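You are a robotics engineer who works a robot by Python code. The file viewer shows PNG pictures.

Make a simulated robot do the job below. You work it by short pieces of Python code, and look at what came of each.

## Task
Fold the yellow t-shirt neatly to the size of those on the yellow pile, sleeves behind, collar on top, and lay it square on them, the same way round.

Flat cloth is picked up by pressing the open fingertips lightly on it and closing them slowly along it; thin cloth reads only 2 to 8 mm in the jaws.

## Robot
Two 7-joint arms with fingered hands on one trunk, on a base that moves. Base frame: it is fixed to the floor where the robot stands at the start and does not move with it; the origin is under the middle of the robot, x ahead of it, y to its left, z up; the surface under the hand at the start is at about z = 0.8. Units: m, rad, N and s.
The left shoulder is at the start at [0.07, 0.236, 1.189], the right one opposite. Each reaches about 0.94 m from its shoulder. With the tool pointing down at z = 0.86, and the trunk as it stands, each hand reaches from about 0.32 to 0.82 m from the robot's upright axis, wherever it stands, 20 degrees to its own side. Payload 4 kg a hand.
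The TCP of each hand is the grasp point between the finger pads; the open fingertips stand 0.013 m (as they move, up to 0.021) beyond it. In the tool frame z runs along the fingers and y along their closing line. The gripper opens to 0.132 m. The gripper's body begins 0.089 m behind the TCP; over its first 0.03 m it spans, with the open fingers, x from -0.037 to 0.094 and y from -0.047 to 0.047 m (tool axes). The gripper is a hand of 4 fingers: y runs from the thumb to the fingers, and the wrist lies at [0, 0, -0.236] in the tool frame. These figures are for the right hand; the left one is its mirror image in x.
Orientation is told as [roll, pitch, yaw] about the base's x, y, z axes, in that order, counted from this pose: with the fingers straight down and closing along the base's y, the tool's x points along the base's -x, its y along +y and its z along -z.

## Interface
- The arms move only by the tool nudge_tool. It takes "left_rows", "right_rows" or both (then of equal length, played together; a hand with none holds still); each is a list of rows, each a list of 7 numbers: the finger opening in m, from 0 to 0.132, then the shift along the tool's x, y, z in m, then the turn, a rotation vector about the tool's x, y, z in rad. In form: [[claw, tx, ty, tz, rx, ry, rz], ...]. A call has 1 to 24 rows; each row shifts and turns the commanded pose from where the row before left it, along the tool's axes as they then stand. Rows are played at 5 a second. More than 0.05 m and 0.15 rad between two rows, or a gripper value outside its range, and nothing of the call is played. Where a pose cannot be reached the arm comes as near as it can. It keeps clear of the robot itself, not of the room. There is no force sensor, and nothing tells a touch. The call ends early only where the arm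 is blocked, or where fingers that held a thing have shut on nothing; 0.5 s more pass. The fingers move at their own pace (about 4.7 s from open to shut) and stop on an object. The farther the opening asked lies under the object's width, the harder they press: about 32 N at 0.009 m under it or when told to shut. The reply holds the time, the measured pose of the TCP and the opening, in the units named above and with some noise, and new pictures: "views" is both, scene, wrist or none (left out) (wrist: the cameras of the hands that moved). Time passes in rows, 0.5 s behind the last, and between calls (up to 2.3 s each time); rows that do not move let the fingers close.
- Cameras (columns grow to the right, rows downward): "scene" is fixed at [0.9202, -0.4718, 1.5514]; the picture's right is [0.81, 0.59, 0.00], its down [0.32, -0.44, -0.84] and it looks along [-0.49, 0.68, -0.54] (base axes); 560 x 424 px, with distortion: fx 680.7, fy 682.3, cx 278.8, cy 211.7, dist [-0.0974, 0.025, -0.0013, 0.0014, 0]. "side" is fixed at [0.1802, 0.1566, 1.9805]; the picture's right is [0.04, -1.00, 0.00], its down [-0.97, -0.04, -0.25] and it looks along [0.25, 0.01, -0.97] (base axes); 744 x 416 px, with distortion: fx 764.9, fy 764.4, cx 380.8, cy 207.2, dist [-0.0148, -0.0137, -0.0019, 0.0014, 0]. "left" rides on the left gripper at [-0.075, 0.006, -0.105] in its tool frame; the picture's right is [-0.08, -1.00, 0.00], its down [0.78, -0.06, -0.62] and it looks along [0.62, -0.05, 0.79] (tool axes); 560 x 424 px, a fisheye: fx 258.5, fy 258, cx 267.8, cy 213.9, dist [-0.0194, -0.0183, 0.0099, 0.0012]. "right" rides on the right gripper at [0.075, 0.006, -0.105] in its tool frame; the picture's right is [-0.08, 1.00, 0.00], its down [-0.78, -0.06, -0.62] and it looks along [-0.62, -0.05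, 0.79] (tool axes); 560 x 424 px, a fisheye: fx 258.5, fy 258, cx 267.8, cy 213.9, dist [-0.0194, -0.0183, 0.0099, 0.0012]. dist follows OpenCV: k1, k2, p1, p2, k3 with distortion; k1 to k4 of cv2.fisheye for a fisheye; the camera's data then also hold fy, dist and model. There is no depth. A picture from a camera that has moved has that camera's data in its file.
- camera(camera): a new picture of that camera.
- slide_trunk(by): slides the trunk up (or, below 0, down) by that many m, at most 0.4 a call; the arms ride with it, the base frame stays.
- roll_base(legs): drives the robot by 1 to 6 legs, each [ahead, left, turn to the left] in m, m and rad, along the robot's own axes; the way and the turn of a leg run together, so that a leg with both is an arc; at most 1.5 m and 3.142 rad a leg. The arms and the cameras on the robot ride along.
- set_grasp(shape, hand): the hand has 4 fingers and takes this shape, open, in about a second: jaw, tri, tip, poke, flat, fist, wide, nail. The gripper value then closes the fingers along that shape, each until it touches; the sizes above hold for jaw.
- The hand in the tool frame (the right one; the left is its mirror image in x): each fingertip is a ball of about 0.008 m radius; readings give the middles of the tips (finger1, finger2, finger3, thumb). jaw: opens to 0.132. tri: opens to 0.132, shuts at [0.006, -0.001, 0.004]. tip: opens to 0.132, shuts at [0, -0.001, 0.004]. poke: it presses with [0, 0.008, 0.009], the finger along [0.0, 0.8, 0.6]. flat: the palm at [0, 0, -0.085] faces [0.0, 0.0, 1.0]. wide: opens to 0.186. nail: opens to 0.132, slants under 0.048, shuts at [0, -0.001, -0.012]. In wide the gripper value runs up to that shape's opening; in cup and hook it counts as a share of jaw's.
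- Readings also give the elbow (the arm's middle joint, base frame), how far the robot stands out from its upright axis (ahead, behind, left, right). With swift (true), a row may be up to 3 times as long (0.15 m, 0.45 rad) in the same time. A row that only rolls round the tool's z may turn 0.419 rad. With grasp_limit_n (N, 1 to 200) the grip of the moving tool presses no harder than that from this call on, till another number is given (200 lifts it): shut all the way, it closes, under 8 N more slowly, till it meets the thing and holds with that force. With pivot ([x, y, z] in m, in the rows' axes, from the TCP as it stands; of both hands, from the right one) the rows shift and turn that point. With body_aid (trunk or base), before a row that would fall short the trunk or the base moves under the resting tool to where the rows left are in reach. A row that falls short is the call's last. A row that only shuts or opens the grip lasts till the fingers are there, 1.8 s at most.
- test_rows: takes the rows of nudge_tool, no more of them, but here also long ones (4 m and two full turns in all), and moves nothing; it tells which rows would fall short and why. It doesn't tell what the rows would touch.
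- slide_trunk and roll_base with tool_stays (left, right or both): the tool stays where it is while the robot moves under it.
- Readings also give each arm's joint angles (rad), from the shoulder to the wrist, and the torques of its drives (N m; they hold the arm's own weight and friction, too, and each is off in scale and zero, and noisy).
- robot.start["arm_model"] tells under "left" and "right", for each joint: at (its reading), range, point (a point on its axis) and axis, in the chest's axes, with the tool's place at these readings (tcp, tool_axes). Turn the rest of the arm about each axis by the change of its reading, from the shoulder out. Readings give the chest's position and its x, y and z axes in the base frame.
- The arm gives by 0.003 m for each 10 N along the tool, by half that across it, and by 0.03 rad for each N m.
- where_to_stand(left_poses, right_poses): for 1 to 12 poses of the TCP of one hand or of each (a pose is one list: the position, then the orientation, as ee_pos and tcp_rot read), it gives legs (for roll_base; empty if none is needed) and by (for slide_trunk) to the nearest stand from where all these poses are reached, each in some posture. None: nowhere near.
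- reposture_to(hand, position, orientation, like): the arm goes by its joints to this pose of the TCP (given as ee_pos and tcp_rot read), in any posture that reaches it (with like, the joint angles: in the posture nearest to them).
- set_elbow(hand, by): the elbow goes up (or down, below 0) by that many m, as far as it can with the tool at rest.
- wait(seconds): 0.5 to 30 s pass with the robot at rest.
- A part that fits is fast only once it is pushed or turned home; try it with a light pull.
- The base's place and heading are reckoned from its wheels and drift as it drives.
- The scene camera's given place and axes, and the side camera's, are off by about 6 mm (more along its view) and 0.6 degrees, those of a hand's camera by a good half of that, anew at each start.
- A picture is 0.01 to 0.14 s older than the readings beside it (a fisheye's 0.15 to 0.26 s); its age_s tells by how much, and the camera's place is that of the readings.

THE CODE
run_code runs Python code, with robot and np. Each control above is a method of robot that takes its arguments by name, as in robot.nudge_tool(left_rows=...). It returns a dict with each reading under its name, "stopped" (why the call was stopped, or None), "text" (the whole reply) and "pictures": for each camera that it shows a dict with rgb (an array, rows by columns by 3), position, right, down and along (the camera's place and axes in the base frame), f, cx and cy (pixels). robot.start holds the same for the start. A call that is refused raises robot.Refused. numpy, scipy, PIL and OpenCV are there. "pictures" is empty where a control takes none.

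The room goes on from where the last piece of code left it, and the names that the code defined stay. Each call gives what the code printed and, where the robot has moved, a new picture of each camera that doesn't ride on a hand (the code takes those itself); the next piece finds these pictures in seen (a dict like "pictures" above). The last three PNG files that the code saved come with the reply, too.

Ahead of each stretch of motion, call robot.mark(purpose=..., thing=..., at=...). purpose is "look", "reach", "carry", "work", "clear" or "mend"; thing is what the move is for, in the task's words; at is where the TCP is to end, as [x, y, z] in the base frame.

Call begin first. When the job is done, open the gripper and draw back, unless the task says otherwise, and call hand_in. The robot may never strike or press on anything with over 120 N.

Request:
begin()

```text
The code runs in /workdir/runs/start0.
clock: 0.0
left_ee_pos: [0.3675, 0.428, 1.0446]
left_tcp_rot: [0.0, 0.002, 0.011]
left_finger_gap: 0.1319
left_shape: jaw
left_fingertips: [[-0.0231, 0.074, 0.005], [0.0004, 0.074, 0.0051], [0.0228, 0.0737, 0.0051], [-0.0004, -0.0761, 0.0041]]
left_joint angles: [0.079, 2.262, 0.021, 2.199, -1.203, 0.604, -2.409]
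left_joint torques: [7.17, 12.14, 7.97, -4.04, 0.03, -0.12, -0.01]
left_elbow: [0.0842, 0.503, 1.413]
right_ee_pos: [0.5506, 0.0263, 0.998]
right_tcp_rot: [-0.005, 0.002, -0.004]
right_finger_gap: 0.1319
right_shape: jaw
right_fingertips: [[0.0233, 0.0745, 0.0049], [0.0004, 0.0737, 0.0048], [-0.0226, 0.0739, 0.0059], [-0.0007, -0.0751, 0.0038]]
right_joint angles: [2.121, 0.005, -2.023, 1.401, -1.229, 0.613, 1.379]
right_joint torques: [21.32, 4.43, 4.2, -6.05, 0.06, 0.35, 0.01]
right_elbow: [0.373, -0.2091, 1.3589]
trunk travel left (down, up): [-0.669, 0.271]
robot x, y, heading: [0.0006, 0.0008, -0.001]
stands out: [0.6, 0.29, 0.59, 0.3]
chest position: [0.0036, 0.0022, 1.1888]
chest axes: [[1.0, 0.0, -0.003], [0.0, 1.0, -0.0018], [0.003, 0.0018, 1.0]]
at 0 s; pictures: scene, side
```

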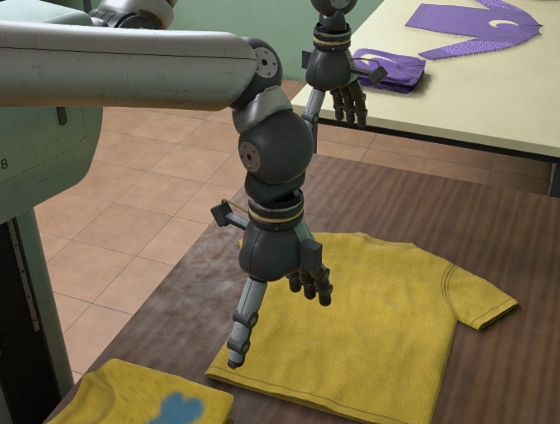

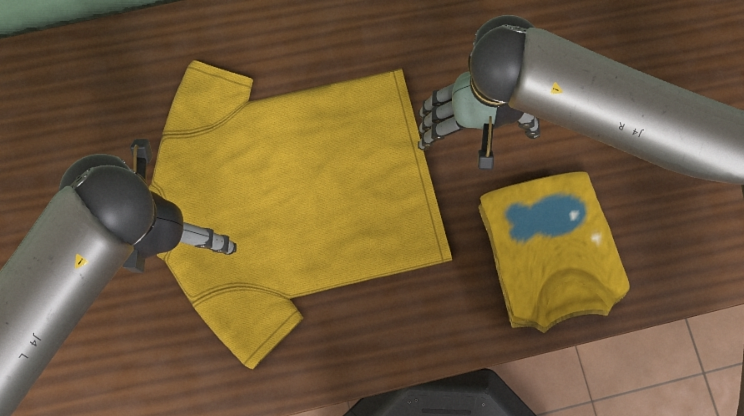

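```python
import numpy as np, cv2, json
from PIL import Image
print(robot.start.keys())
for k,v in robot.start['pictures'].items():
    print(k, {a:(b if a!='rgb' else b.shape) for a,b in v.items()})
print(robot.start['arm_model'])
P={}
for c in ['scene','side','left','right']:
    r=robot.camera(camera=c)
    P[c]=r['pictures'][c]
    print(c,{a:(b if a!='rgb' else b.shape) for a,b in P[c].items()})
def save(name,rgb,s=2):
    Image.fromarray(cv2.resize(rgb,None,fx=s,fy=s,interpolation=cv2.INTER_CUBIC)).save(name)
save('side0.png',P['side']['rgb'],2)
save('left0.png',P['left']['rgb'],2)
save('right0.png',P['right']['rgb'],2)
```

```text
dict_keys(['stopped', 'text', 'clock', 'left_ee_pos', 'left_tcp_rot', 'left_finger_gap', 'left_shape', 'left_fingertips', 'left_joint angles', 'left_joint torques', 'left_elbow', 'right_ee_pos', 'right_tcp_rot', 'right_finger_gap', 'right_shape', 'right_fingertips', 'right_joint angles', 'right_joint torques', 'right_elbow', 'trunk travel left (down, up)', 'robot x, y, heading', 'stands out', 'chest position', 'chest axes', 'pictures', 'arm_model'])
scene {'position': array([ 0.9202, -0.4718,  1.5514]), 'right': array([0.8086, 0.5884, 0.    ]), 'down': array([ 0.3188, -0.4381, -0.8405]), 'along': array([-0.4945,  0.6796, -0.5419]), 'f': 680.7, 'cx': 278.8, 'cy': 211.7, 'fy': 682.3, 'dist': array([-0.0974,  0.025 , -0.0013,  0.0014,  0.    ]), 'model': 'radial', 'age_s': 0.095, 'rgb': (424, 560, 3)}
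right {'position': array([0.4764, 0.0327, 1.103 ]), 'right': array([ 0.0807,  0.9967, -0.0036]), 'down': array([ 0.7849, -0.0614,  0.6166]), 'along': array([ 0.6144, -0.0527, -0.7872]), 'f': 258.5, 'cx': 267.8, 'cy': 213.9, 'fy': 258.0, 'dist': array([-0.0194, -0.0183,  0.0099,  0.0012]), 'model': 'fisheye', 'age_s': 0.18, 'rgb': (424, 560, 3)}
left {'position': array([0.4435, 0.4349, 1.1499]), 'right': array([ 0.0871, -0.9962, -0.0013]), 'down': array([-0.7834, -0.0693,  0.6176]), 'along': array([-0.6153, -0.0528, -0.7865]), 'f': 258.5, 'cx': 267.8, 'cy': 213.9, 'fy': 258.0, 'dist': array([-0.0194, -0.0183,  0.0099,  0.0012]), 'model': 'fisheye', 'age_s': 0.19, 'rgb': (424, 560, 3)}
side {'position': array([0.1802, 0.1566, 1.9805]), 'right': array([ 0.0372, -0.9993,  0.    ]), 'down': array([-0.9677, -0.036 , -0.2494]), 'along': array([ 0.2492,  0.0093, -0.9684]), 'f': 764.9, 'cx': 380.8, 'cy': 207.2, 'fy': 764.4, 'dist': array([-0.0148, -0.0137, -0.0019,  0.0014,  0.    ]), 'model': 'radial', 'age_s': 0.105, 'rgb': (416, 744, 3)}
{'left': {'at': [0.07871, 2.26177, 0.02077, 2.19877, -1.20201, 0.60406, -2.40838], 'range': [[-1.15192, 2.96706], [-0.40143, 2.56563], [-2.56563, 2.56563], [0.03491, 2.51327], [-1.46608, 1.46608], [-2.00713, 2.00713], [-3.00197, 3.00197]], 'point': [[0.0665, 0.1602, 0.0008], [0.0665, 0.2334, 0.0009], [0.0611, 0.3136, 0.0672], [0.0796, 0.5003, 0.2251], [0.3308, 0.3899, 0.1603], [0.3606, 0.4235, 0.096], [0.3608, 0.4237, 0.041]], 'axis': [[0.0, -1.0, -0.0018], [0.9967, -0.0001, 0.0817], [0.052, -0.7695, -0.6366], [0.0835, 0.6385, -0.765], [-0.5426, -0.6148, -0.5724], [-0.7495, 0.662, -0.0005], [-0.0039, -0.0037, 1.0]], 'slides': [False, False, False, False, False, False, False], 'tcp': [0.3615, 0.4244, -0.1403], 'tool_axes': [[-0.9999, -0.0098, -0.004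], [-0.0098, 0.9999, 0.0037], [0.0039, 0.0037, -1.0]]}, 'right': {'at': [2.12092, 0.00593, -2.02214, 1.4022, -1.22889, 0.61331, 1.37898], 'range': [[-1.15192, 2.96706], [-0.40143, 2.56563], [-2.56563, 2.56563], [0.03491, 2.51327], [-1.46608, 1.46608], [-2.00713, 2.00713], [-3.00197, 3.00197]], 'point': [[0.0665, -0.1644, 0.0002], [0.0665, -0.2376, 0.0001], [0.1551, -0.2383, 0.0548], [0.3694, -0.2117, 0.171], [0.499, 0.0317, 0.1127], [0.5436, 0.0229, 0.0487], [0.5439, 0.0229, -0.0063]], 'axis': [[0.0, -1.0, -0.0018], [0.5254, 0.0015, -0.8509], [0.8509, -0.0068, 0.5254], [-0.4706, 0.4347, 0.7678], [0.7996, -0.1579, 0.5795], [0.1938, 0.9811, -0.0001], [0.0047, -0.001, -1.0]], 'slides': [False, False, False, False, False, False, False], 'tcp': [0.5447, 0.0227, -0.1877], 'tool_axes': [[-1.0, 0.0032, -0.0047], [0.0032, 1.0, -0.001], [0.0047, -0.001, -1.0]]}}
scene {'position': array([ 0.9202, -0.4718,  1.5514]), 'right': array([0.8086, 0.5884, 0.    ]), 'down': array([ 0.3188, -0.4381, -0.8405]), 'along': array([-0.4945,  0.6796, -0.5419]), 'f': 680.7, 'cx': 278.8, 'cy': 211.7, 'fy': 682.3, 'dist': array([-0.0974,  0.025 , -0.0013,  0.0014,  0.    ]), 'model': 'radial', 'age_s': 0.095, 'rgb': (424, 560, 3)}
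side {'position': array([0.1802, 0.1566, 1.9805]), 'right': array([ 0.0372, -0.9993,  0.    ]), 'down': array([-0.9677, -0.036 , -0.2494]), 'along': array([ 0.2492,  0.0093, -0.9684]), 'f': 764.9, 'cx': 380.8, 'cy': 207.2, 'fy': 764.4, 'dist': array([-0.0148, -0.0137, -0.0019,  0.0014,  0.    ]), 'model': 'radial', 'age_s': 0.105, 'rgb': (416, 744, 3)}
left {'position': array([0.4435, 0.4349, 1.1499]), 'right': array([ 0.0871, -0.9962, -0.0013]), 'down': array([-0.7834, -0.0693,  0.6176]), 'along': array([-0.6153, -0.0528, -0.7865]), 'f': 258.5, 'cx': 267.8, 'cy': 213.9, 'fy': 258.0, 'dist': array([-0.0194, -0.0183,  0.0099,  0.0012]), 'model': 'fisheye', 'age_s': 0.19, 'rgb': (424, 560, 3)}
right {'position': array([0.4764, 0.0327, 1.103 ]), 'right': array([ 0.0807,  0.9967, -0.0036]), 'down': array([ 0.7849, -0.0614,  0.6166]), 'along': array([ 0.6144, -0.0527, -0.7872]), 'f': 258.5, 'cx': 267.8, 'cy': 213.9, 'fy': 258.0, 'dist': array([-0.0194, -0.0183,  0.0099,  0.0012]), 'model': 'fisheye', 'age_s': 0.18, 'rgb': (424, 560, 3)}
at 0 s; pictures: side0.png, left0.png, right0.png
```

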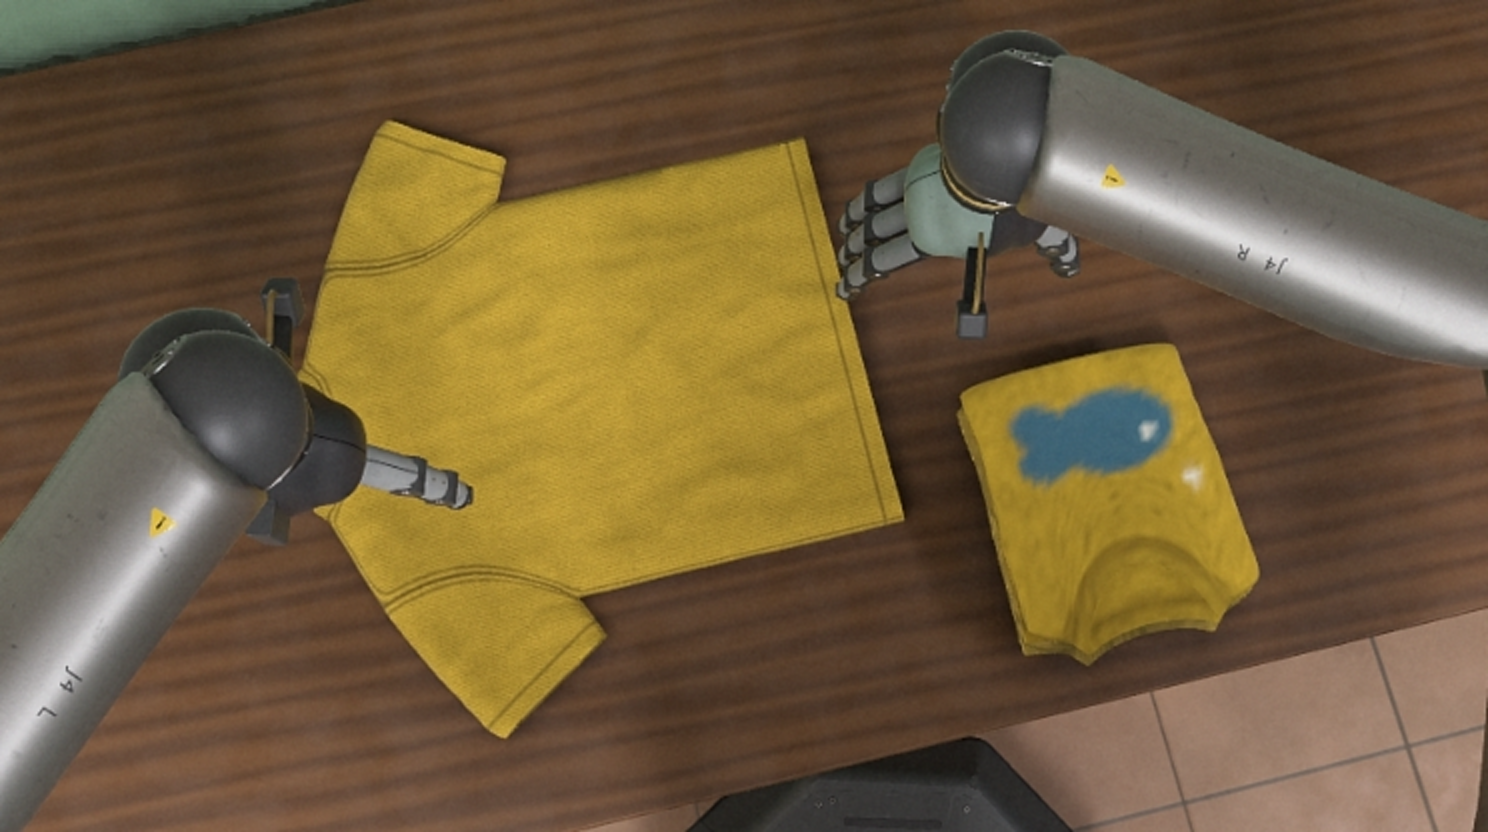

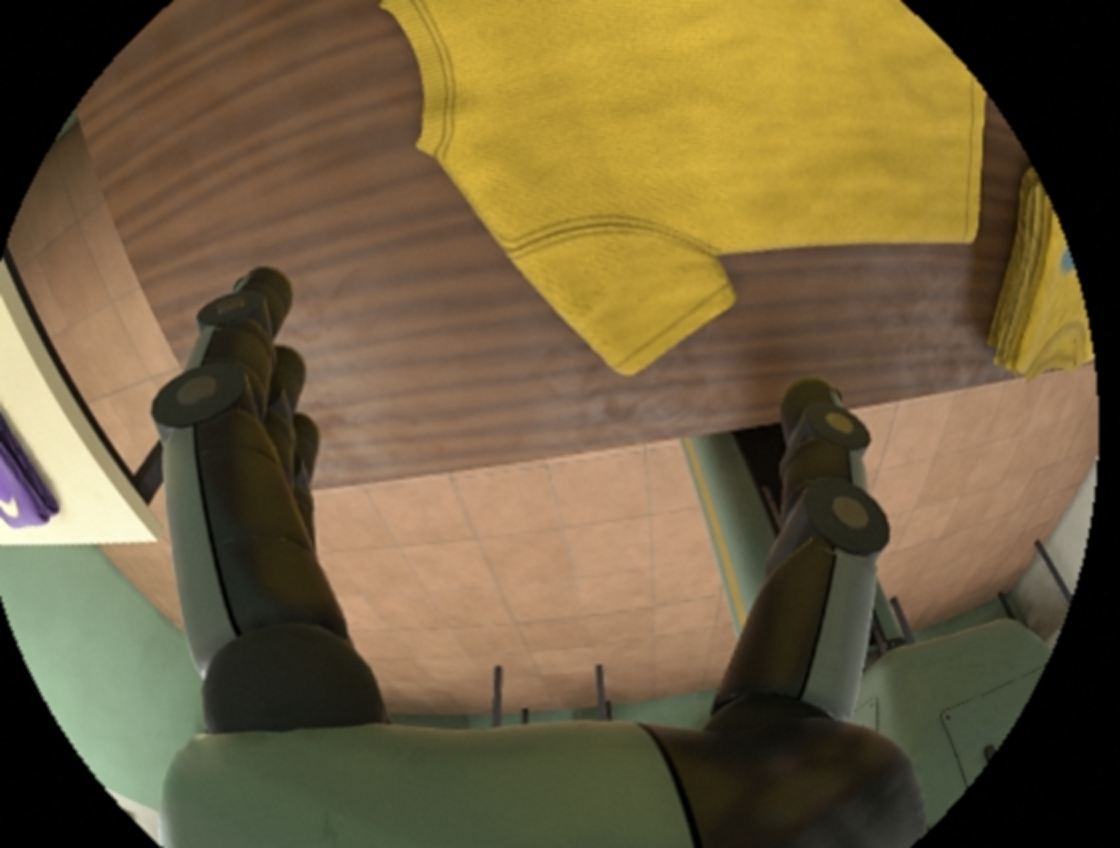

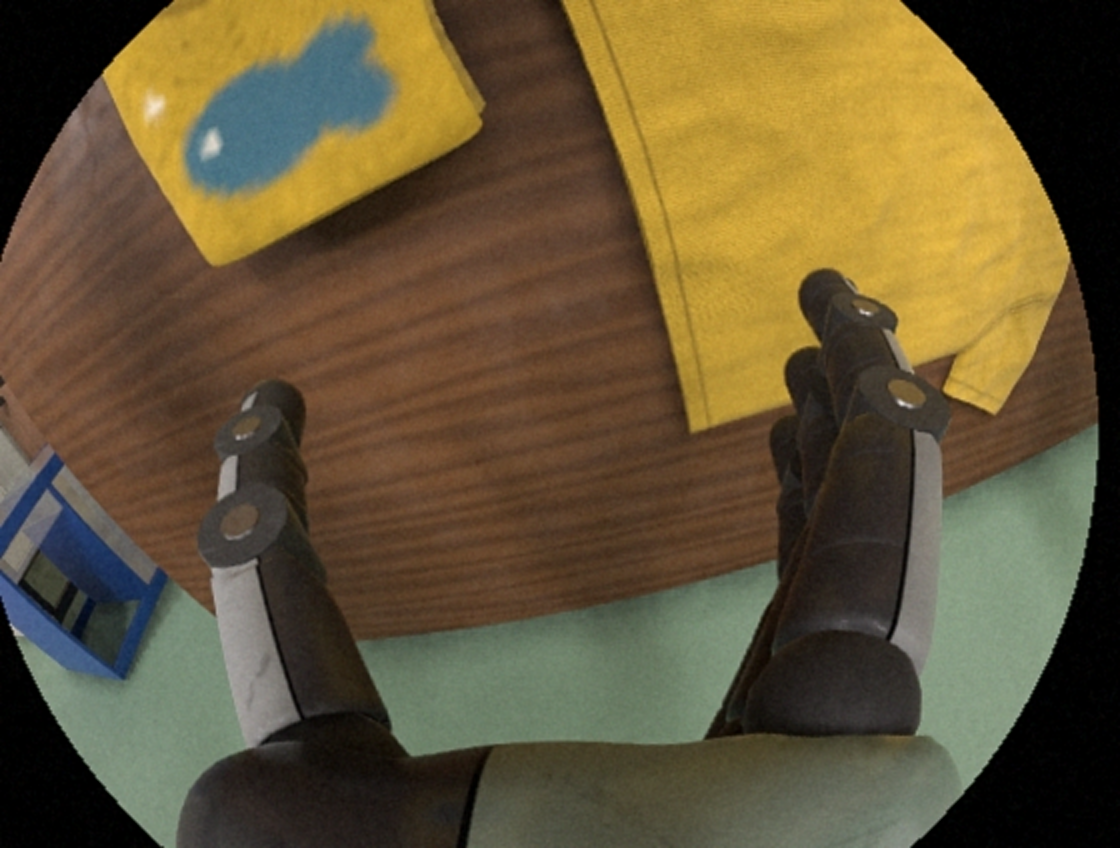

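```python
def Kof(p): return np.array([[p['f'],0,p['cx']],[0,p['fy'],p['cy']],[0,0,1.]])
def Rof(p): return np.array([p['right'],p['down'],p['along']],float)
def rays(p,uv):
    uv=np.array(uv,float).reshape(-1,1,2)
    if p['model']=='fisheye':
        n=cv2.fisheye.undistortPoints(uv,Kof(p),np.array(p['dist'],float).reshape(4,1))
    else:
        n=cv2.undistortPoints(uv,Kof(p),np.array(p['dist'],float))
    n=n.reshape(-1,2)
    d=np.c_[n,np.ones(len(n))]@Rof(p)
    return d/np.linalg.norm(d,axis=1,keepdims=True)
def onz(p,uv,z):
    d=rays(p,uv); o=np.array(p['position'])
    t=(z-o[2])/d[:,2]
    return o+d*t[:,None]
def proj(p,X):
    X=np.array(X,float).reshape(-1,3)
    c=(X-np.array(p['position']))@Rof(p).T
    if p['model']=='fisheye':
        r=np.hypot(c[:,0],c[:,1]); th=np.arctan2(r,c[:,2]); k=p['dist']
        td=th*(1+k[0]*th**2+k[1]*th**4+k[2]*th**6+k[3]*th**8)
        s=td/np.maximum(r,1e-9)
        return np.c_[p['f']*c[:,0]*s+p['cx'],p['fy']*c[:,1]*s+p['cy']]
    x=c[:,0]/c[:,2];y=c[:,1]/c[:,2];k1,k2,p1,p2,k3=p['dist'];r2=x*x+y*y
    g=1+k1*r2+k2*r2**2+k3*r2**3
    xd=x*g+2*p1*x*y+p2*(r2+2*x*x); yd=y*g+p1*(r2+2*y*y)+2*p2*x*y
    return np.c_[p['f']*xd+p['cx'],p['fy']*yd+p['cy']]
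def tri(obs):
    A=np.zeros((3,3));b=np.zeros(3);L=[]
    for p,uv in obs:
        d=rays(p,[uv])[0];o=np.array(p['position']);M=np.eye(3)-np.outer(d,d);A+=M;b+=M@o;L.append((M,o))
    X=np.linalg.solve(A,b)
    return X,[float(np.linalg.norm(M@(X-o))) for M,o in L]
np.set_printoptions(precision=4,suppress=True,linewidth=150)
save('scene0.png',P['scene']['rgb'],3)
h=lambda u,v:((u+.5)/2-.5,(v+.5)/2-.5)
print('hem near',tri([(P['side'],h(903,519)),(P['scene'],(206,374)),(P['left'],h(975,241))]))
print('hem far',tri([(P['side'],h(804,138)),(P['right'],h(691,432))]))
print('far sleeve top',tri([(P['side'],h(388,121)),(P['scene'],(519,305)),(P['right'],h(995,414))]))
print('far sleeve low',tri([(P['side'],h(506,158)),(P['scene'],(479,329)),(P['right'],h(944,393))]))
print('near sleeve top',tri([(P['side'],h(503,738)),(P['left'],h(627,376))]))
print('near sleeve low',tri([(P['side'],h(606,635)),(P['left'],h(736,298))]))
print('pile',tri([(P['side'],h(1174,345)),(P['right'],h(217,265))]))
print('pile',tri([(P['side'],h(961,393)),(P['right'],h(482,123)),(P['scene'],(234,396))]))
print('eye',tri([(P['side'],h(1149,430)),(P['right'],h(211,145))]))
print('bubble',tri([(P['side'],h(1192,476)),(P['right'],h(154,105))]))
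```

```text
hem near (array([0.4114, 0.0472, 0.8033]), [0.010941279898642757, 0.0040130836186743095, 0.010265621605482783])
hem far (array([0.7343, 0.1388, 0.7851]), [0.0042029894843978125, 0.00420298948439788])
far sleeve top (array([0.7331, 0.493 , 0.7912]), [0.002273902505122797, 0.004781732063321691, 0.0050134933176538355])
far sleeve low (array([0.7014, 0.3896, 0.7938]), [0.0020740230668056412, 0.003102345932282181, 0.003530691394045113])
near sleeve top (array([0.2273, 0.3488, 0.8025]), [0.006541926991737301, 0.006541926991737311])
near sleeve low (array([0.3084, 0.2769, 0.8071]), [0.005910853492074366, 0.00591085349207434])
pile (array([ 0.5319, -0.1421,  0.8734]), [0.0007340570778470084, 0.0007340570778469626])
pile (array([0.4942, 0.0093, 0.8405]), [0.005973990492656232, 0.005852001629107961, 0.0006259923580127902])
eye (array([ 0.466 , -0.1226,  0.8756]), [0.0029292602492861698, 0.0029292602492861307])
bubble (array([ 0.4318, -0.1534,  0.8764]), [0.002923072134818699, 0.0029230721348189044])
at 0 s; pictures: scene0.png
```

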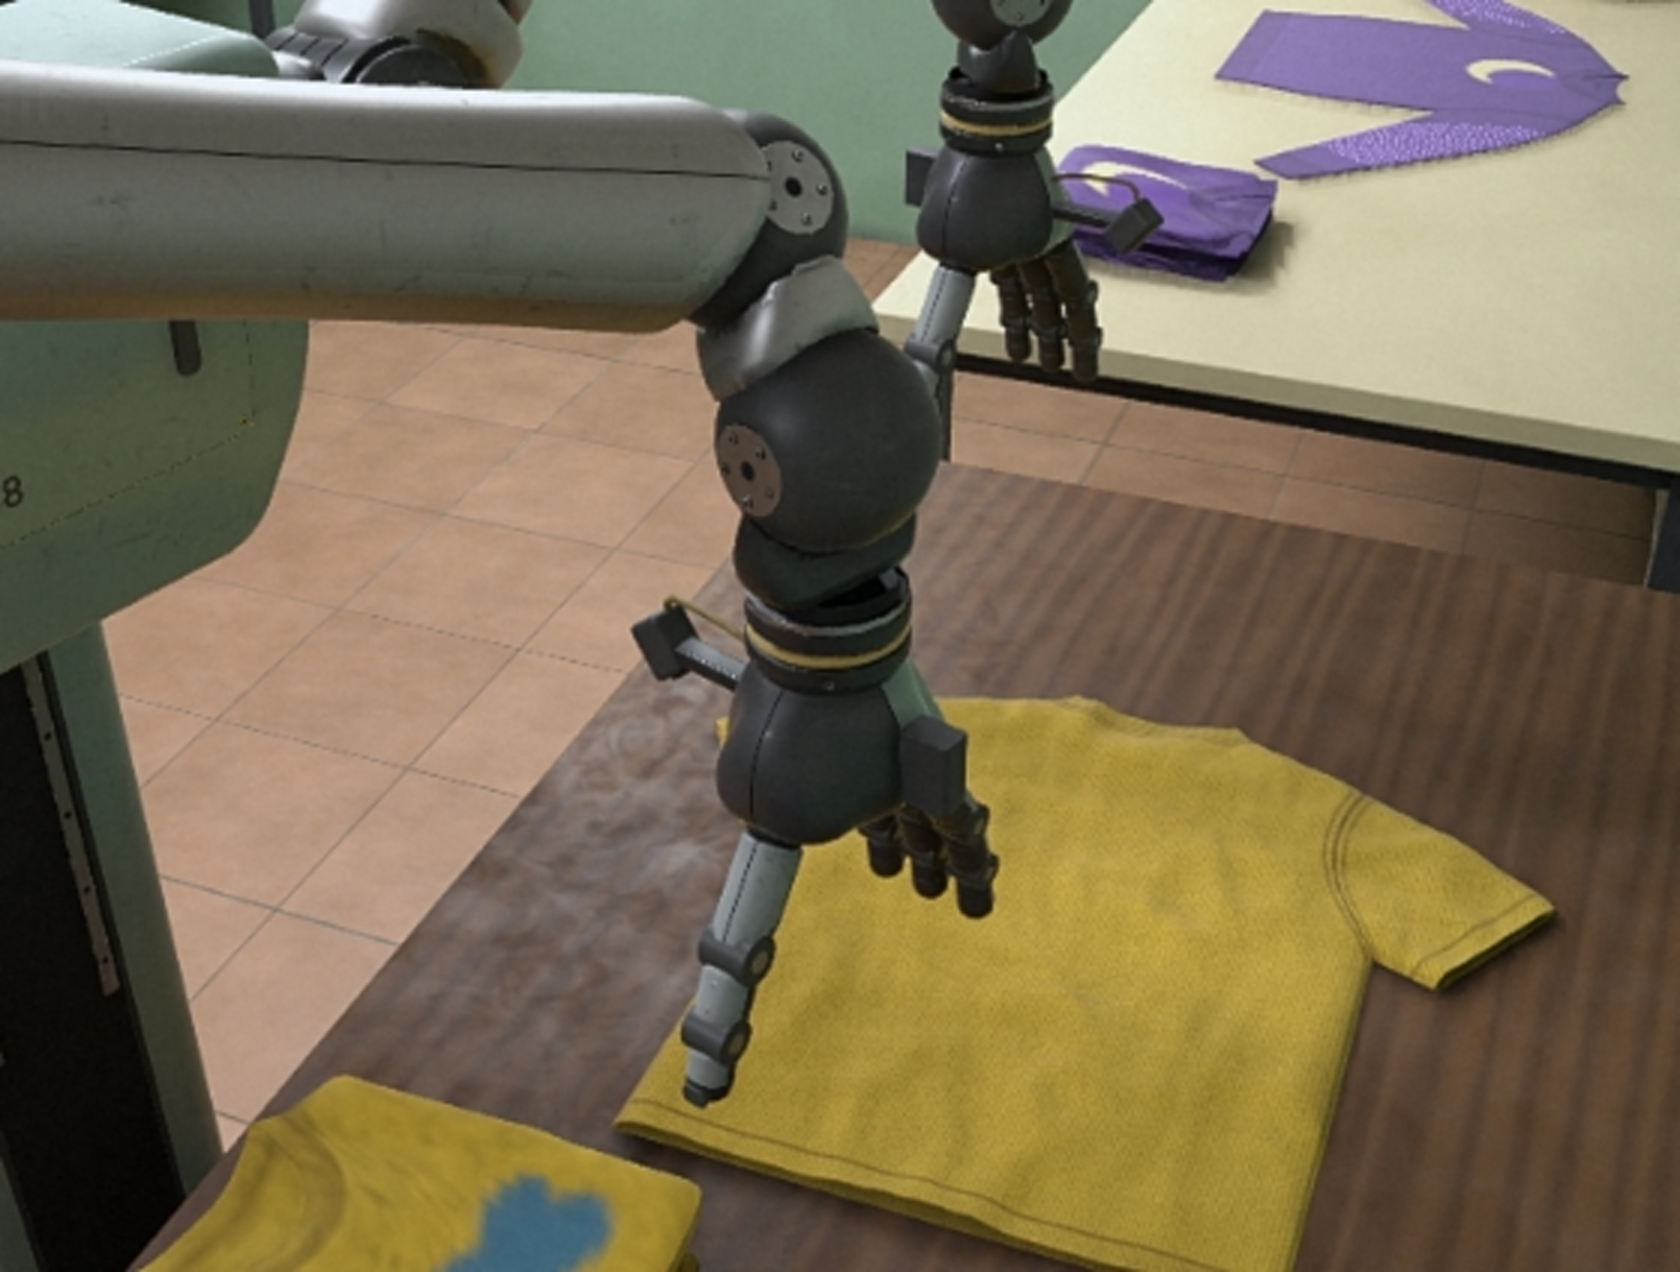

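```python
def ortho(p,z,x0=0.15,x1=0.85,y0=-0.3,y1=0.65,res=0.00075,grid=True):
    xs=np.arange(x1,x0,-res); ys=np.arange(y1,y0,-res)
    X,Y=np.meshgrid(xs,ys,indexing='ij')
    uv=proj(p,np.c_[X.ravel(),Y.ravel(),np.full(X.size,z)]).astype(np.float32)
    im=cv2.remap(p['rgb'],uv[:,0].reshape(X.shape),uv[:,1].reshape(X.shape),cv2.INTER_CUBIC)
    im=np.ascontiguousarray(im)
    if grid:
        ov=im.copy()
        for x in np.arange(np.ceil(x0*20)/20,x1,0.05):
            r=int(round((x1-x)/res)); cv2.line(ov,(0,r),(im.shape[1],r),(255,255,255),1); cv2.putText(im,'%.2f'%x,(2,r-2),0,0.45,(0,255,255),1);cv2.putText(ov,'%.2f'%x,(2,r-2),0,0.45,(0,255,255),1)
        for y in np.arange(np.ceil(y0*20)/20,y1,0.05):
            c=int(round((y1-y)/res)); cv2.line(ov,(c,0),(c,im.shape[0]),(255,255,255),1); cv2.putText(im,'%.2f'%y,(c+2,12),0,0.45,(0,255,255),1);cv2.putText(ov,'%.2f'%y,(c+2,12),0,0.45,(0,255,255),1)
        im=cv2.addWeighted(im,0.7,ov,0.3,0)
    return im
Image.fromarray(ortho(P['side'],0.80)).save('o_side.png')
Image.fromarray(ortho(P['left'],0.80)).save('o_left.png')
Image.fromarray(ortho(P['scene'],0.80)).save('o_scene.png')
```

```text
at 0 s; pictures: o_side.png, o_left.png, o_scene.png
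```

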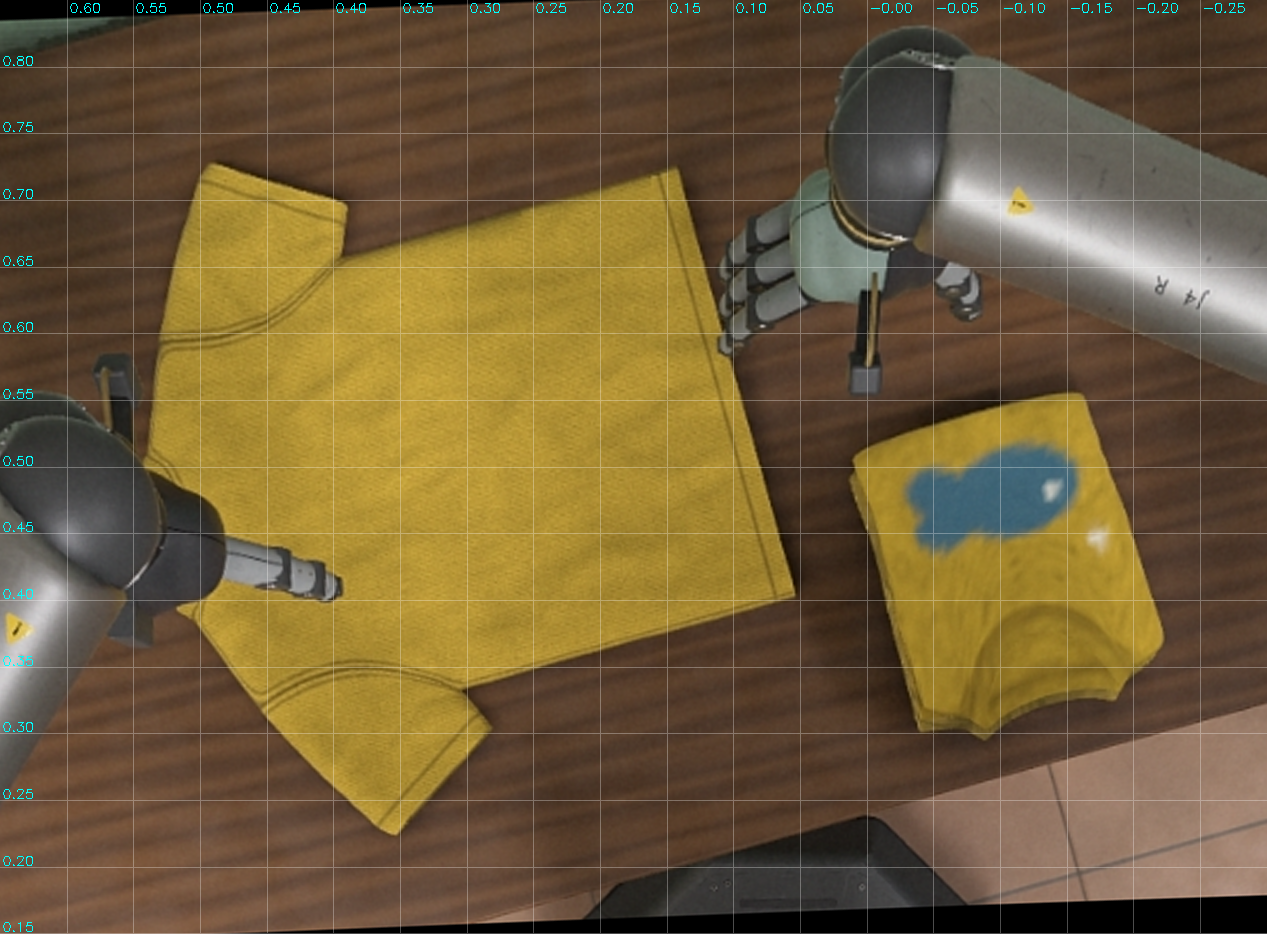

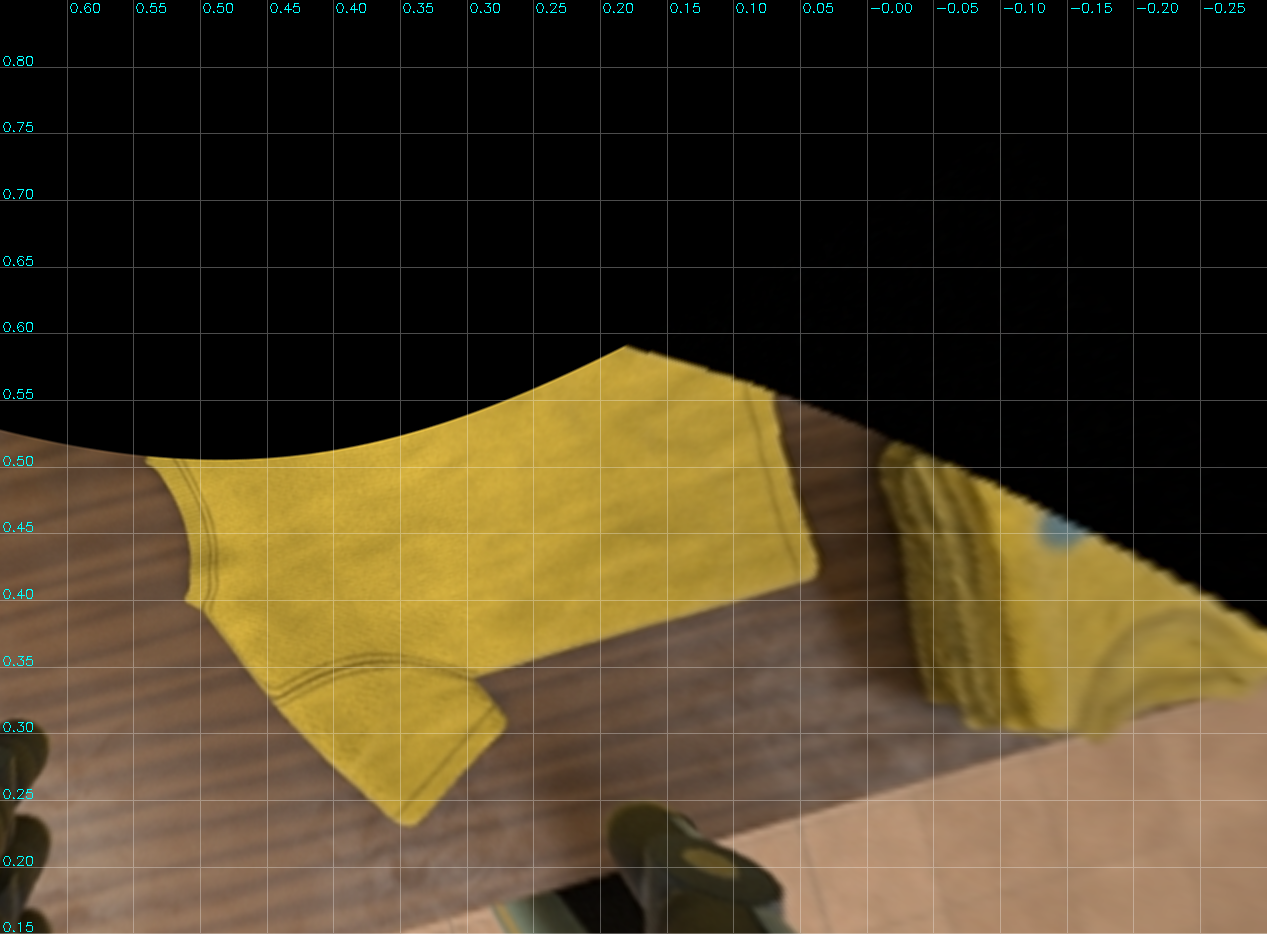

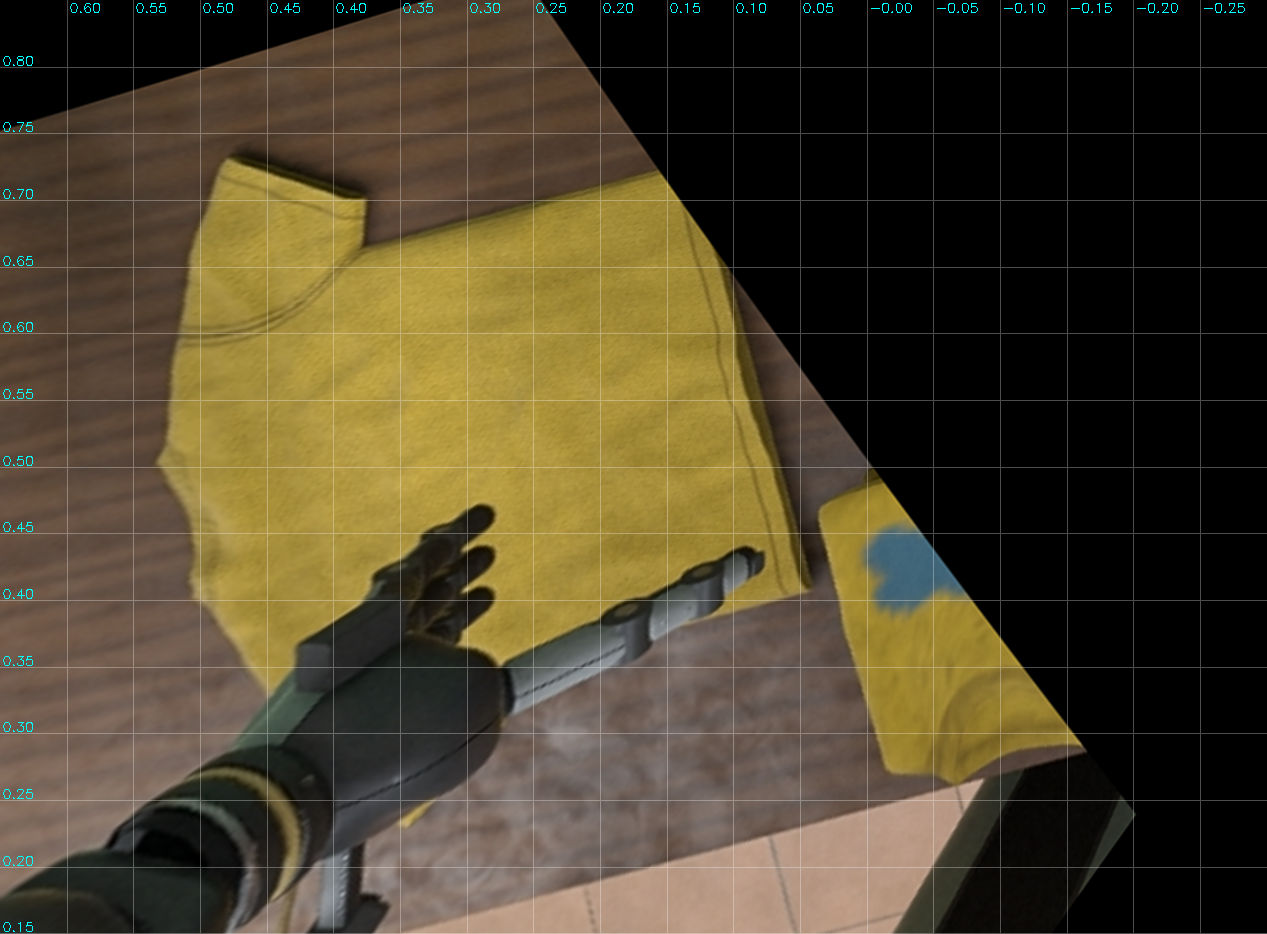

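```python
def avgcam(c,n=4):
    ps=[robot.camera(camera=c)['pictures'][c] for _ in range(n)]
    p=dict(ps[-1]); p['rgb']=np.mean([q['rgb'] for q in ps],axis=0).round().astype(np.uint8)
    for k in ['position','right','down','along']: p[k]=np.mean([q[k] for q in ps],axis=0)
    return p
P={c:avgcam(c,5) for c in ['scene','side','left','right']}
from scipy.spatial.transform import Rotation as Rot
R0=np.diag([-1.,1,-1])
def Rt(rpy): return Rot.from_euler('xyz',rpy).as_matrix()@R0
def rpyof(R): return Rot.from_matrix(R@R0.T).as_euler('xyz')
def tipsw(r,h): return np.array(r[h+'_ee_pos'])+np.array(r[h+'_fingertips'])@Rt(r[h+'_tcp_rot']).T
def crop(p,u,v,w=20,s=8,marks=None):
    M=np.array([[s,0,-(u-w)*s],[0,s,-(v-w)*s]],float)
    im=cv2.warpAffine(p['rgb'],M,(2*w*s,2*w*s),flags=cv2.INTER_CUBIC)
    im=np.clip(255*(im/255.)**0.75,0,255).astype(np.uint8)
    cv2.drawMarker(im,(w*s,w*s),(255,0,0),cv2.MARKER_CROSS,12,1)
    cv2.putText(im,'%.1f,%.1f'%(u,v),(3,14),0,0.5,(0,255,255),1)
    if marks is not None:
        for (a,b,rad) in marks: cv2.circle(im,(int((a-u+w)*s),int((b-v+w)*s)),int(rad*s),(0,255,0),1)
    return im
def sheet(ims,n=4):
    while len(ims)%n: ims.append(np.zeros_like(ims[0]))
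    return np.vstack([np.hstack(ims[i:i+n]) for i in range(0,len(ims),n)])
S=robot.start
ims=[]
for c,hn in [('side','right'),('side','left'),('scene','right'),('scene','left')]:
    T=tipsw(S,hn); uv=proj(P[c],T); rad=0.008*P[c]['f']/np.linalg.norm(T-P[c]['position'],axis=1)
    mk=[(a,b,r) for (a,b),r in zip(uv,rad)]
    print(c,hn,uv)
    ims+= [crop(P[c],*uv[1],w=28,s=6,marks=mk),crop(P[c],*uv[3],w=28,s=6,marks=mk)]
Image.fromarray(sheet(ims)).save('tips.png')
```

```text
side right [[431.1711 142.7717]
 [432.1772 126.9602]
 [432.3956 111.5476]
 [541.1894 129.9366]]
side left [[114.6038 222.3344]
 [112.5526 240.4694]
 [110.7927 257.9451]
 [230.9854 242.9302]]
scene right [[293.7648 283.573 ]
 [307.9545 290.4847]
 [322.9841 297.9253]
 [235.2901 356.7215]]
scene left [[360.3279 117.865 ]
 [348.8487 114.6207]
 [338.0165 111.5965]
 [302.5715 145.7634]]
at 0 s; pictures: tips.png
```

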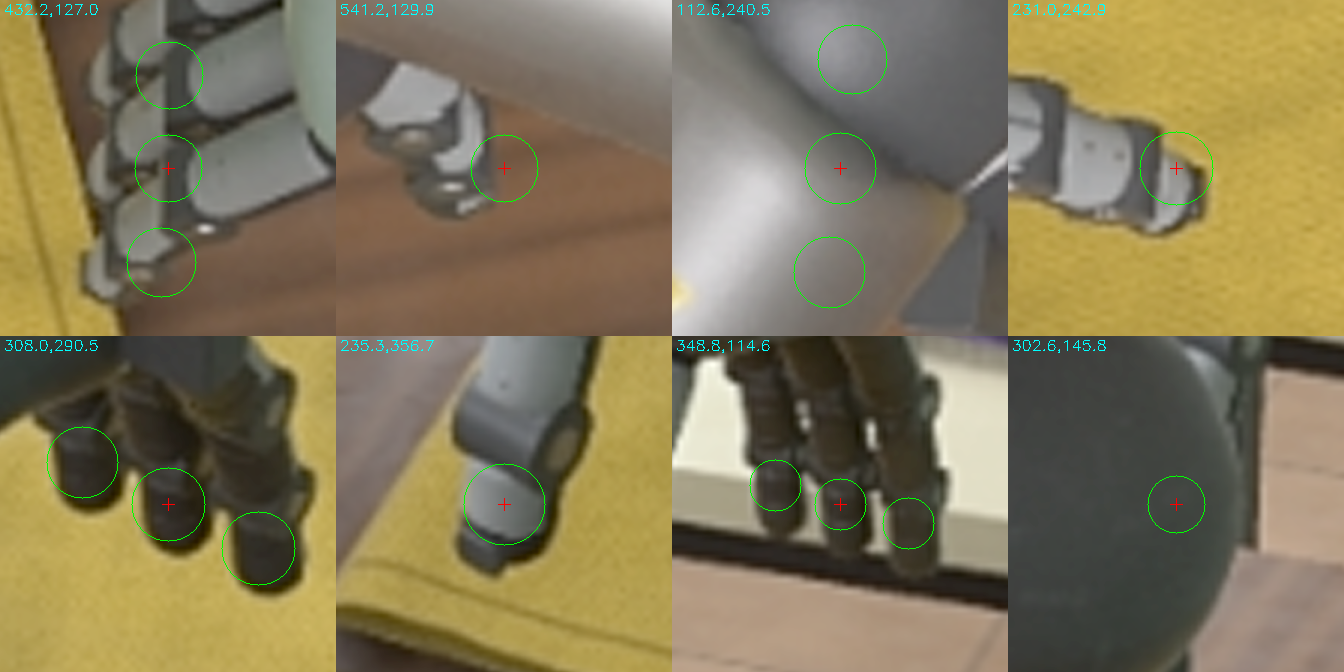

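```python
F={
'hemN':{'side':(451,259.5),'scene':(205.5,374.5),'left':(487.5,120.3)},
'hemF':{'side':(402,68.8),'right':(345.3,216)},
'slFt':{'side':(193.5,60.3),'scene':(518.5,304),'right':(497.3,207)},
'slFl':{'side':(252.8,78.8),'scene':(479,329.5),'right':(471.8,196)},
'pitF':{'side':(249,101),'scene':(456.5,319.5),'right':(478,176.5)},
'slNt':{'side':(251,369),'left':(313.3,187.8)},
'slNl':{'side':(303,317.3),'left':(368,149)},
'pitN':{'side':(290.5,297.5),'left':(360,126.5)},
'shN':{'side':(191.5,302),'left':(253.5,126.5)},
'colF':{'scene':(412,243),'left':(190.5,2)},
'colN':{'scene':(359,231.5),'left':(208,72.5)},
'eye':{'side':(574.3,214.8),'right':(105.3,72.3)},
'bub':{'side':(595.8,237.8),'right':(76.8,52.3)},
}
ims=[]
for k,d in F.items():
    for c,uv in d.items():
        im=crop(P[c],*uv,w=12,s=9); cv2.putText(im,k+' '+c,(3,210),0,0.5,(0,255,255),1); ims.append(im)
Image.fromarray(sheet(ims,6)).save('feat.png')
```

```text
at 0 s; pictures: feat.png
```

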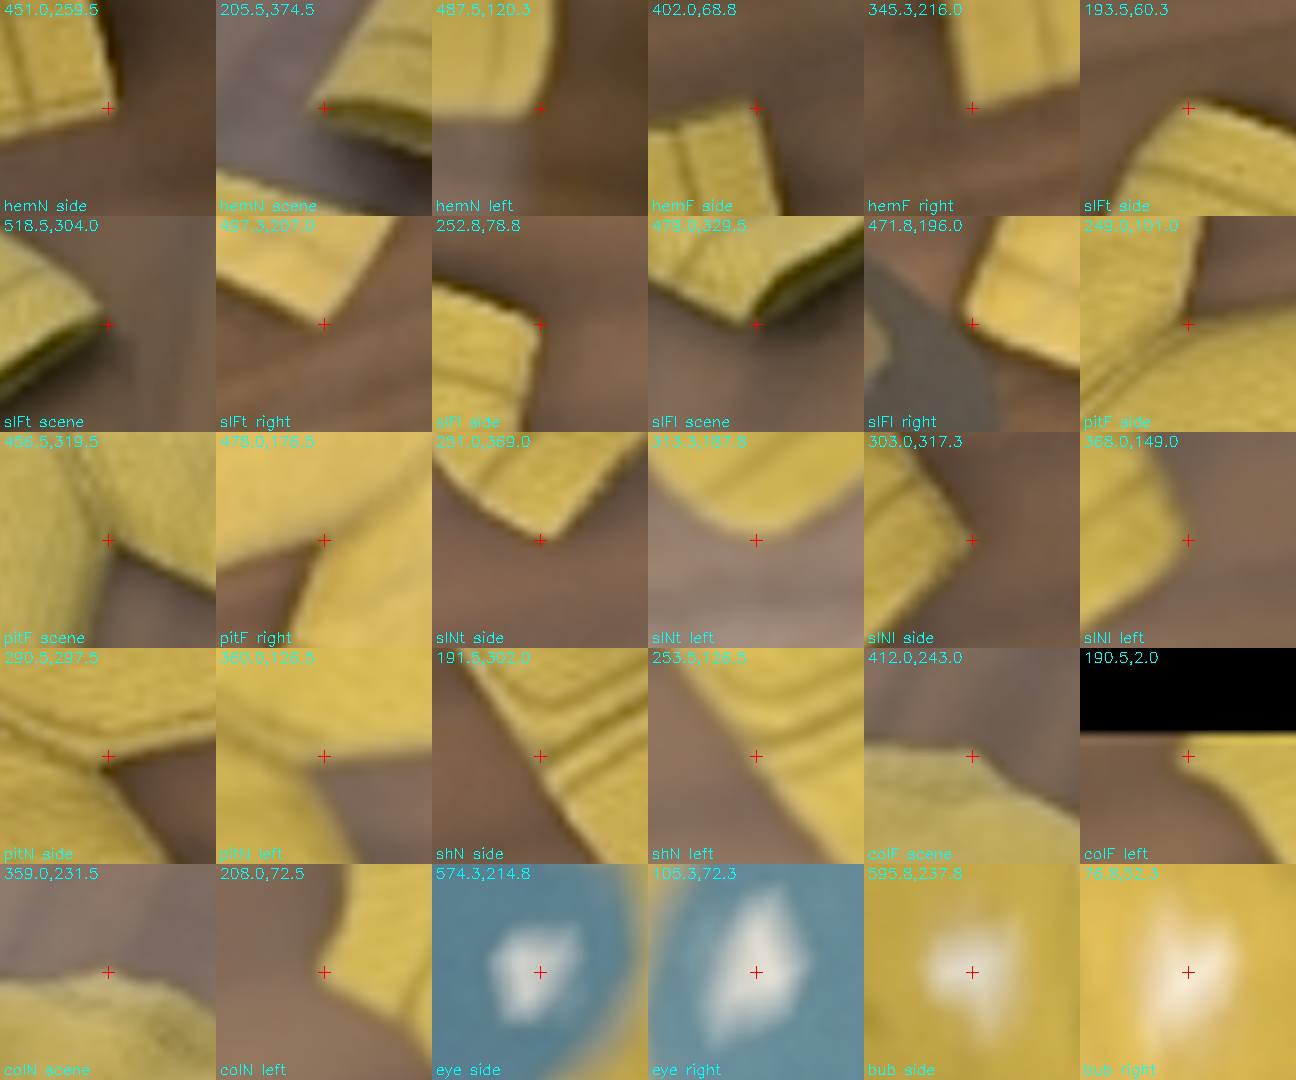

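```python
from scipy.optimize import least_squares
F={
'hemN':{'side':(451.8,259.5),'scene':(204.5,374.3),'left':(487.2,121.3)},
'hemF':{'side':(401.8,68.0),'right':(344.5,216.3)},
'slFt':{'side':(193.3,59.3),'scene':(518.0,302.8),'right':(497.3,207.2)},
'slFl':{'side':(253,78.6),'scene':(478,329.5),'right':(470.7,195.3)},
'pitF':{'side':(248.3,101),'scene':(457,319.8),'right':(478,176.6)},
'slNt':{'side':(251.7,369.2),'left':(313.3,188.3)},
'slNl':{'side':(303,317.3),'left':(367.8,149)},
'pitN':{'side':(289.5,298.7),'left':(358.6,127.6)},
'shN':{'side':(191.7,304),'left':(254,127.2)},
'colF':{'scene':(412,242.5),'left':(189.0,2.3)},
'colN':{'scene':(359,231.7),'left':(207.3,72.8)},
'eye':{'side':(573.3,214.8),'right':(105.3,71.8)},
'bub':{'side':(596.2,237.8),'right':(77.0,52.0)},
}
# fingertips in hand cameras
ims=[]
for c in ['left','right']:
    T=tipsw(S,c); uv=proj(P[c],T); rad=0.008*P[c]['f']/np.linalg.norm(T-P[c]['position'],axis=1)
    mk=[(a,b,r) for (a,b),r in zip(uv,rad)]
    print(c,uv)
    ims+= [crop(P[c],*uv[0],w=28,s=6,marks=mk),crop(P[c],*uv[3],w=28,s=6,marks=mk)]
Image.fromarray(sheet(ims)).save('tips.png')
TR=tipsw(S,'right');TL=tipsw(S,'left')
known=[('side','right',TR[0],(431.2-7.7,142.8+1.0)),('side','right',TR[3],(541.2-7.3,129.9+2.3)),('side','left',TL[3],(231-1.3,242.9+5)),
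('scene','right',TR[1],(308+.9,290.5+1.7)),('scene','right',TR[3],(235.3-.3,356.7+3.3)),('scene','left',TL[1],(348.8+.3,114.6+4.2))]
cams=['side','scene','left','right']
def corr(p,x):
    q=dict(p); Rm=Rot.from_rotvec(x[3:]).as_matrix()
    q['position']=np.array(p['position'])+x[:3]
    for k in ['right','down','along']: q[k]=Rm@np.array(p[k])
    return q
names=list(F)
X0=np.array([tri([(P[c],uv) for c,uv in F[n].items()])[0] for n in names])
def res(x):
    C={c:corr(P[c],x[6*i:6*i+6]) for i,c in enumerate(cams)}
    off={'left':x[24:27],'right':x[27:30]}; zs=x[30]; X=x[31:].reshape(-1,3); r=[]
    for n,Xn in zip(names,X):
        for c,uv in F[n].items(): r+=list((proj(C[c],Xn)[0]-uv)/0.6)
        if n not in('eye','bub'): r.append((Xn[2]-zs)/0.002)
    for c,hn,T,uv in known: r+=list((proj(C[c],T+off[hn])[0]-uv)/1.0)
    for i,c in enumerate(cams):
        if i<2: r+=list(x[6*i:6*i+3]/0.005)+list(x[6*i+3:6*i+6]/0.007)
        else: r+=list((x[6*i:6*i+3]-off[c])/0.0025)+list(x[6*i+3:6*i+6]/0.005)
    r+=list(x[24:30]/0.0022)
    return np.array(r)
sol=least_squares(res,np.r_[np.zeros(30),0.8,X0.ravel()],x_scale=0.01)
x=sol.x; cov=np.linalg.inv(sol.jac.T@sol.jac)
print('cost',sol.cost,len(sol.fun)-len(x)); print(x[:24].reshape(4,6)); print(x[24:30],'zs',x[30],np.sqrt(cov[30,30]))
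for n,Xn in zip(names,x[31:].reshape(-1,3)): print(n,Xn)
CAL={c:x[6*i:6*i+6] for i,c in enumerate(cams)}
```

```text
left [[128.7234 154.3525]
 [136.724  191.9215]
 [145.0399 222.5383]
 [398.7964 208.3504]]
right [[409.5164 151.496 ]
 [400.5486 188.7992]
 [391.9876 219.5335]
 [138.1345 208.1898]]
cost 17.64106169371411 43
[[ 0.0019  0.0004  0.0023 -0.0069 -0.0014 -0.0012]
 [ 0.0016  0.0037  0.0008  0.0041 -0.0003  0.0061]
 [-0.0037 -0.002  -0.0031  0.0034  0.0031 -0.0103]
 [ 0.0031  0.0027  0.0014 -0.0018 -0.0018  0.0024]]
[-0.0017 -0.003  -0.0016  0.001   0.0022  0.001 ] zs 0.8042767314259376 0.0026317899401286328
hemN [0.4079 0.0454 0.8046]
hemF [0.7288 0.133  0.8036]
slFt [0.7296 0.4824 0.8064]
slFl [0.6992 0.3803 0.805 ]
pitF [0.6605 0.3849 0.8031]
slNt [0.227  0.3457 0.8039]
slNl [0.3072 0.2733 0.8047]
pitN [0.3366 0.2958 0.8029]
shN [0.3214 0.4449 0.8054]
colF [0.4992 0.5381 0.8042]
colN [0.3972 0.5104 0.8034]
eye [ 0.4711 -0.1315  0.8638]
bub [ 0.4355 -0.1639  0.8655]
at 0 s; pictures: tips.png
```

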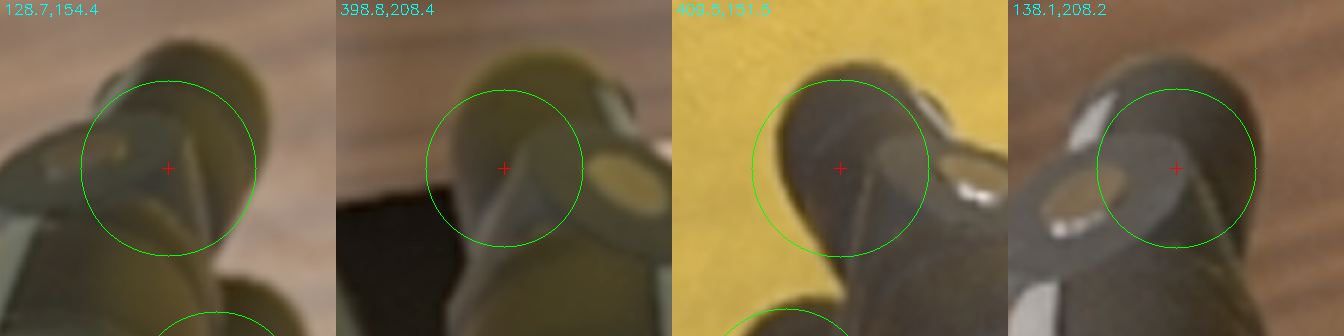

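```python
PT={n:Xn for n,Xn in zip(names,x[31:].reshape(-1,3))}
d=PT['hemF']-PT['hemN']; d2=PT['pitF']-PT['pitN']; d3=PT['slFt']-PT['slNt']
print([np.degrees(np.arctan2(e[1],e[0])) for e in (d,d2,d3)])
TH=np.radians(15.3); A=np.array([np.cos(TH),np.sin(TH),0]); B=np.array([-np.sin(TH),np.cos(TH),0]); Z=np.array([0,0,1.])
O=(PT['hemF']+PT['hemN'])/2; O[2]=0
def W(v,u,z): return O+v*A+u*B+z*Z
def L(X): X=np.array(X)-O; return np.stack([X@A,X@B,X@Z],-1)
for n in PT: print(n,L(PT[n]))
def cal(p,c): return corr(p,CAL[c]) if c in('side','scene') else p
def orth(p,z,v0=-0.32,v1=0.3,u0=-0.35,u1=0.5,res=0.00065,grid=True,step=0.05):
    vs=np.arange(v1,v0,-res); us=np.arange(u1,u0,-res)
    V,U=np.meshgrid(vs,us,indexing='ij')
    X=O+V.reshape(-1,1)*A+U.reshape(-1,1)*B+z*Z
    uv=proj(p,X).astype(np.float32)
    im=np.ascontiguousarray(cv2.remap(p['rgb'],uv[:,0].reshape(V.shape),uv[:,1].reshape(V.shape),cv2.INTER_CUBIC))
    if grid:
        ov=im.copy()
        for v in np.arange(np.ceil(v0/step)*step,v1,step):
            r=int(round((v1-v)/res)); cv2.line(ov,(0,r),(im.shape[1],r),(255,255,255),1)
            for I in(im,ov): cv2.putText(I,'%.2f'%v,(2,r-2),0,0.45,(0,255,255),1)
        for u in np.arange(np.ceil(u0/step)*step,u1,step):
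            c=int(round((u1-u)/res)); cv2.line(ov,(c,0),(c,im.shape[0]),(255,255,255),1)
            for I in(im,ov): cv2.putText(I,'%.2f'%u,(c+2,12),0,0.45,(0,255,255),1)
        im=cv2.addWeighted(im,0.7,ov,0.3,0)
    return im
P0=dict(P)
Image.fromarray(orth(cal(P['side'],'side'),0.805)).save('a.png')
Image.fromarray(orth(cal(P['side'],'side'),0.860,v0=-0.34,v1=-0.04,u0=-0.3,u1=0,res=0.00035,step=0.02)).save('b.png')
Image.fromarray(np.hstack([crop(P['left'],520,135,w=60,s=6),crop(P['scene'],130,364,w=120,s=3)])).save('c.png')
```

```text
[np.float64(15.25671883989735), np.float64(15.382431438135216), np.float64(15.213448094260439)]
hemN [-0.1663  0.0001  0.8046]
hemF [ 0.1663 -0.0001  0.8036]
slFt [0.2593 0.3367 0.8064]
slFl [0.203  0.2462 0.805 ]
pitF [0.167  0.2609 0.8031]
slNt [-0.2615  0.3375  0.8039]
slNl [-0.2033  0.2465  0.8047]
pitN [-0.169   0.2604  0.8029]
shN [-0.1443  0.4083  0.8054]
colF [0.0518 0.4512 0.8042]
colN [-0.0539  0.4514  0.8034]
eye [-0.152  -0.1872  0.8638]
bub [-0.1949 -0.2091  0.8655]
at 0 s; pictures: a.png, b.png, c.png
```

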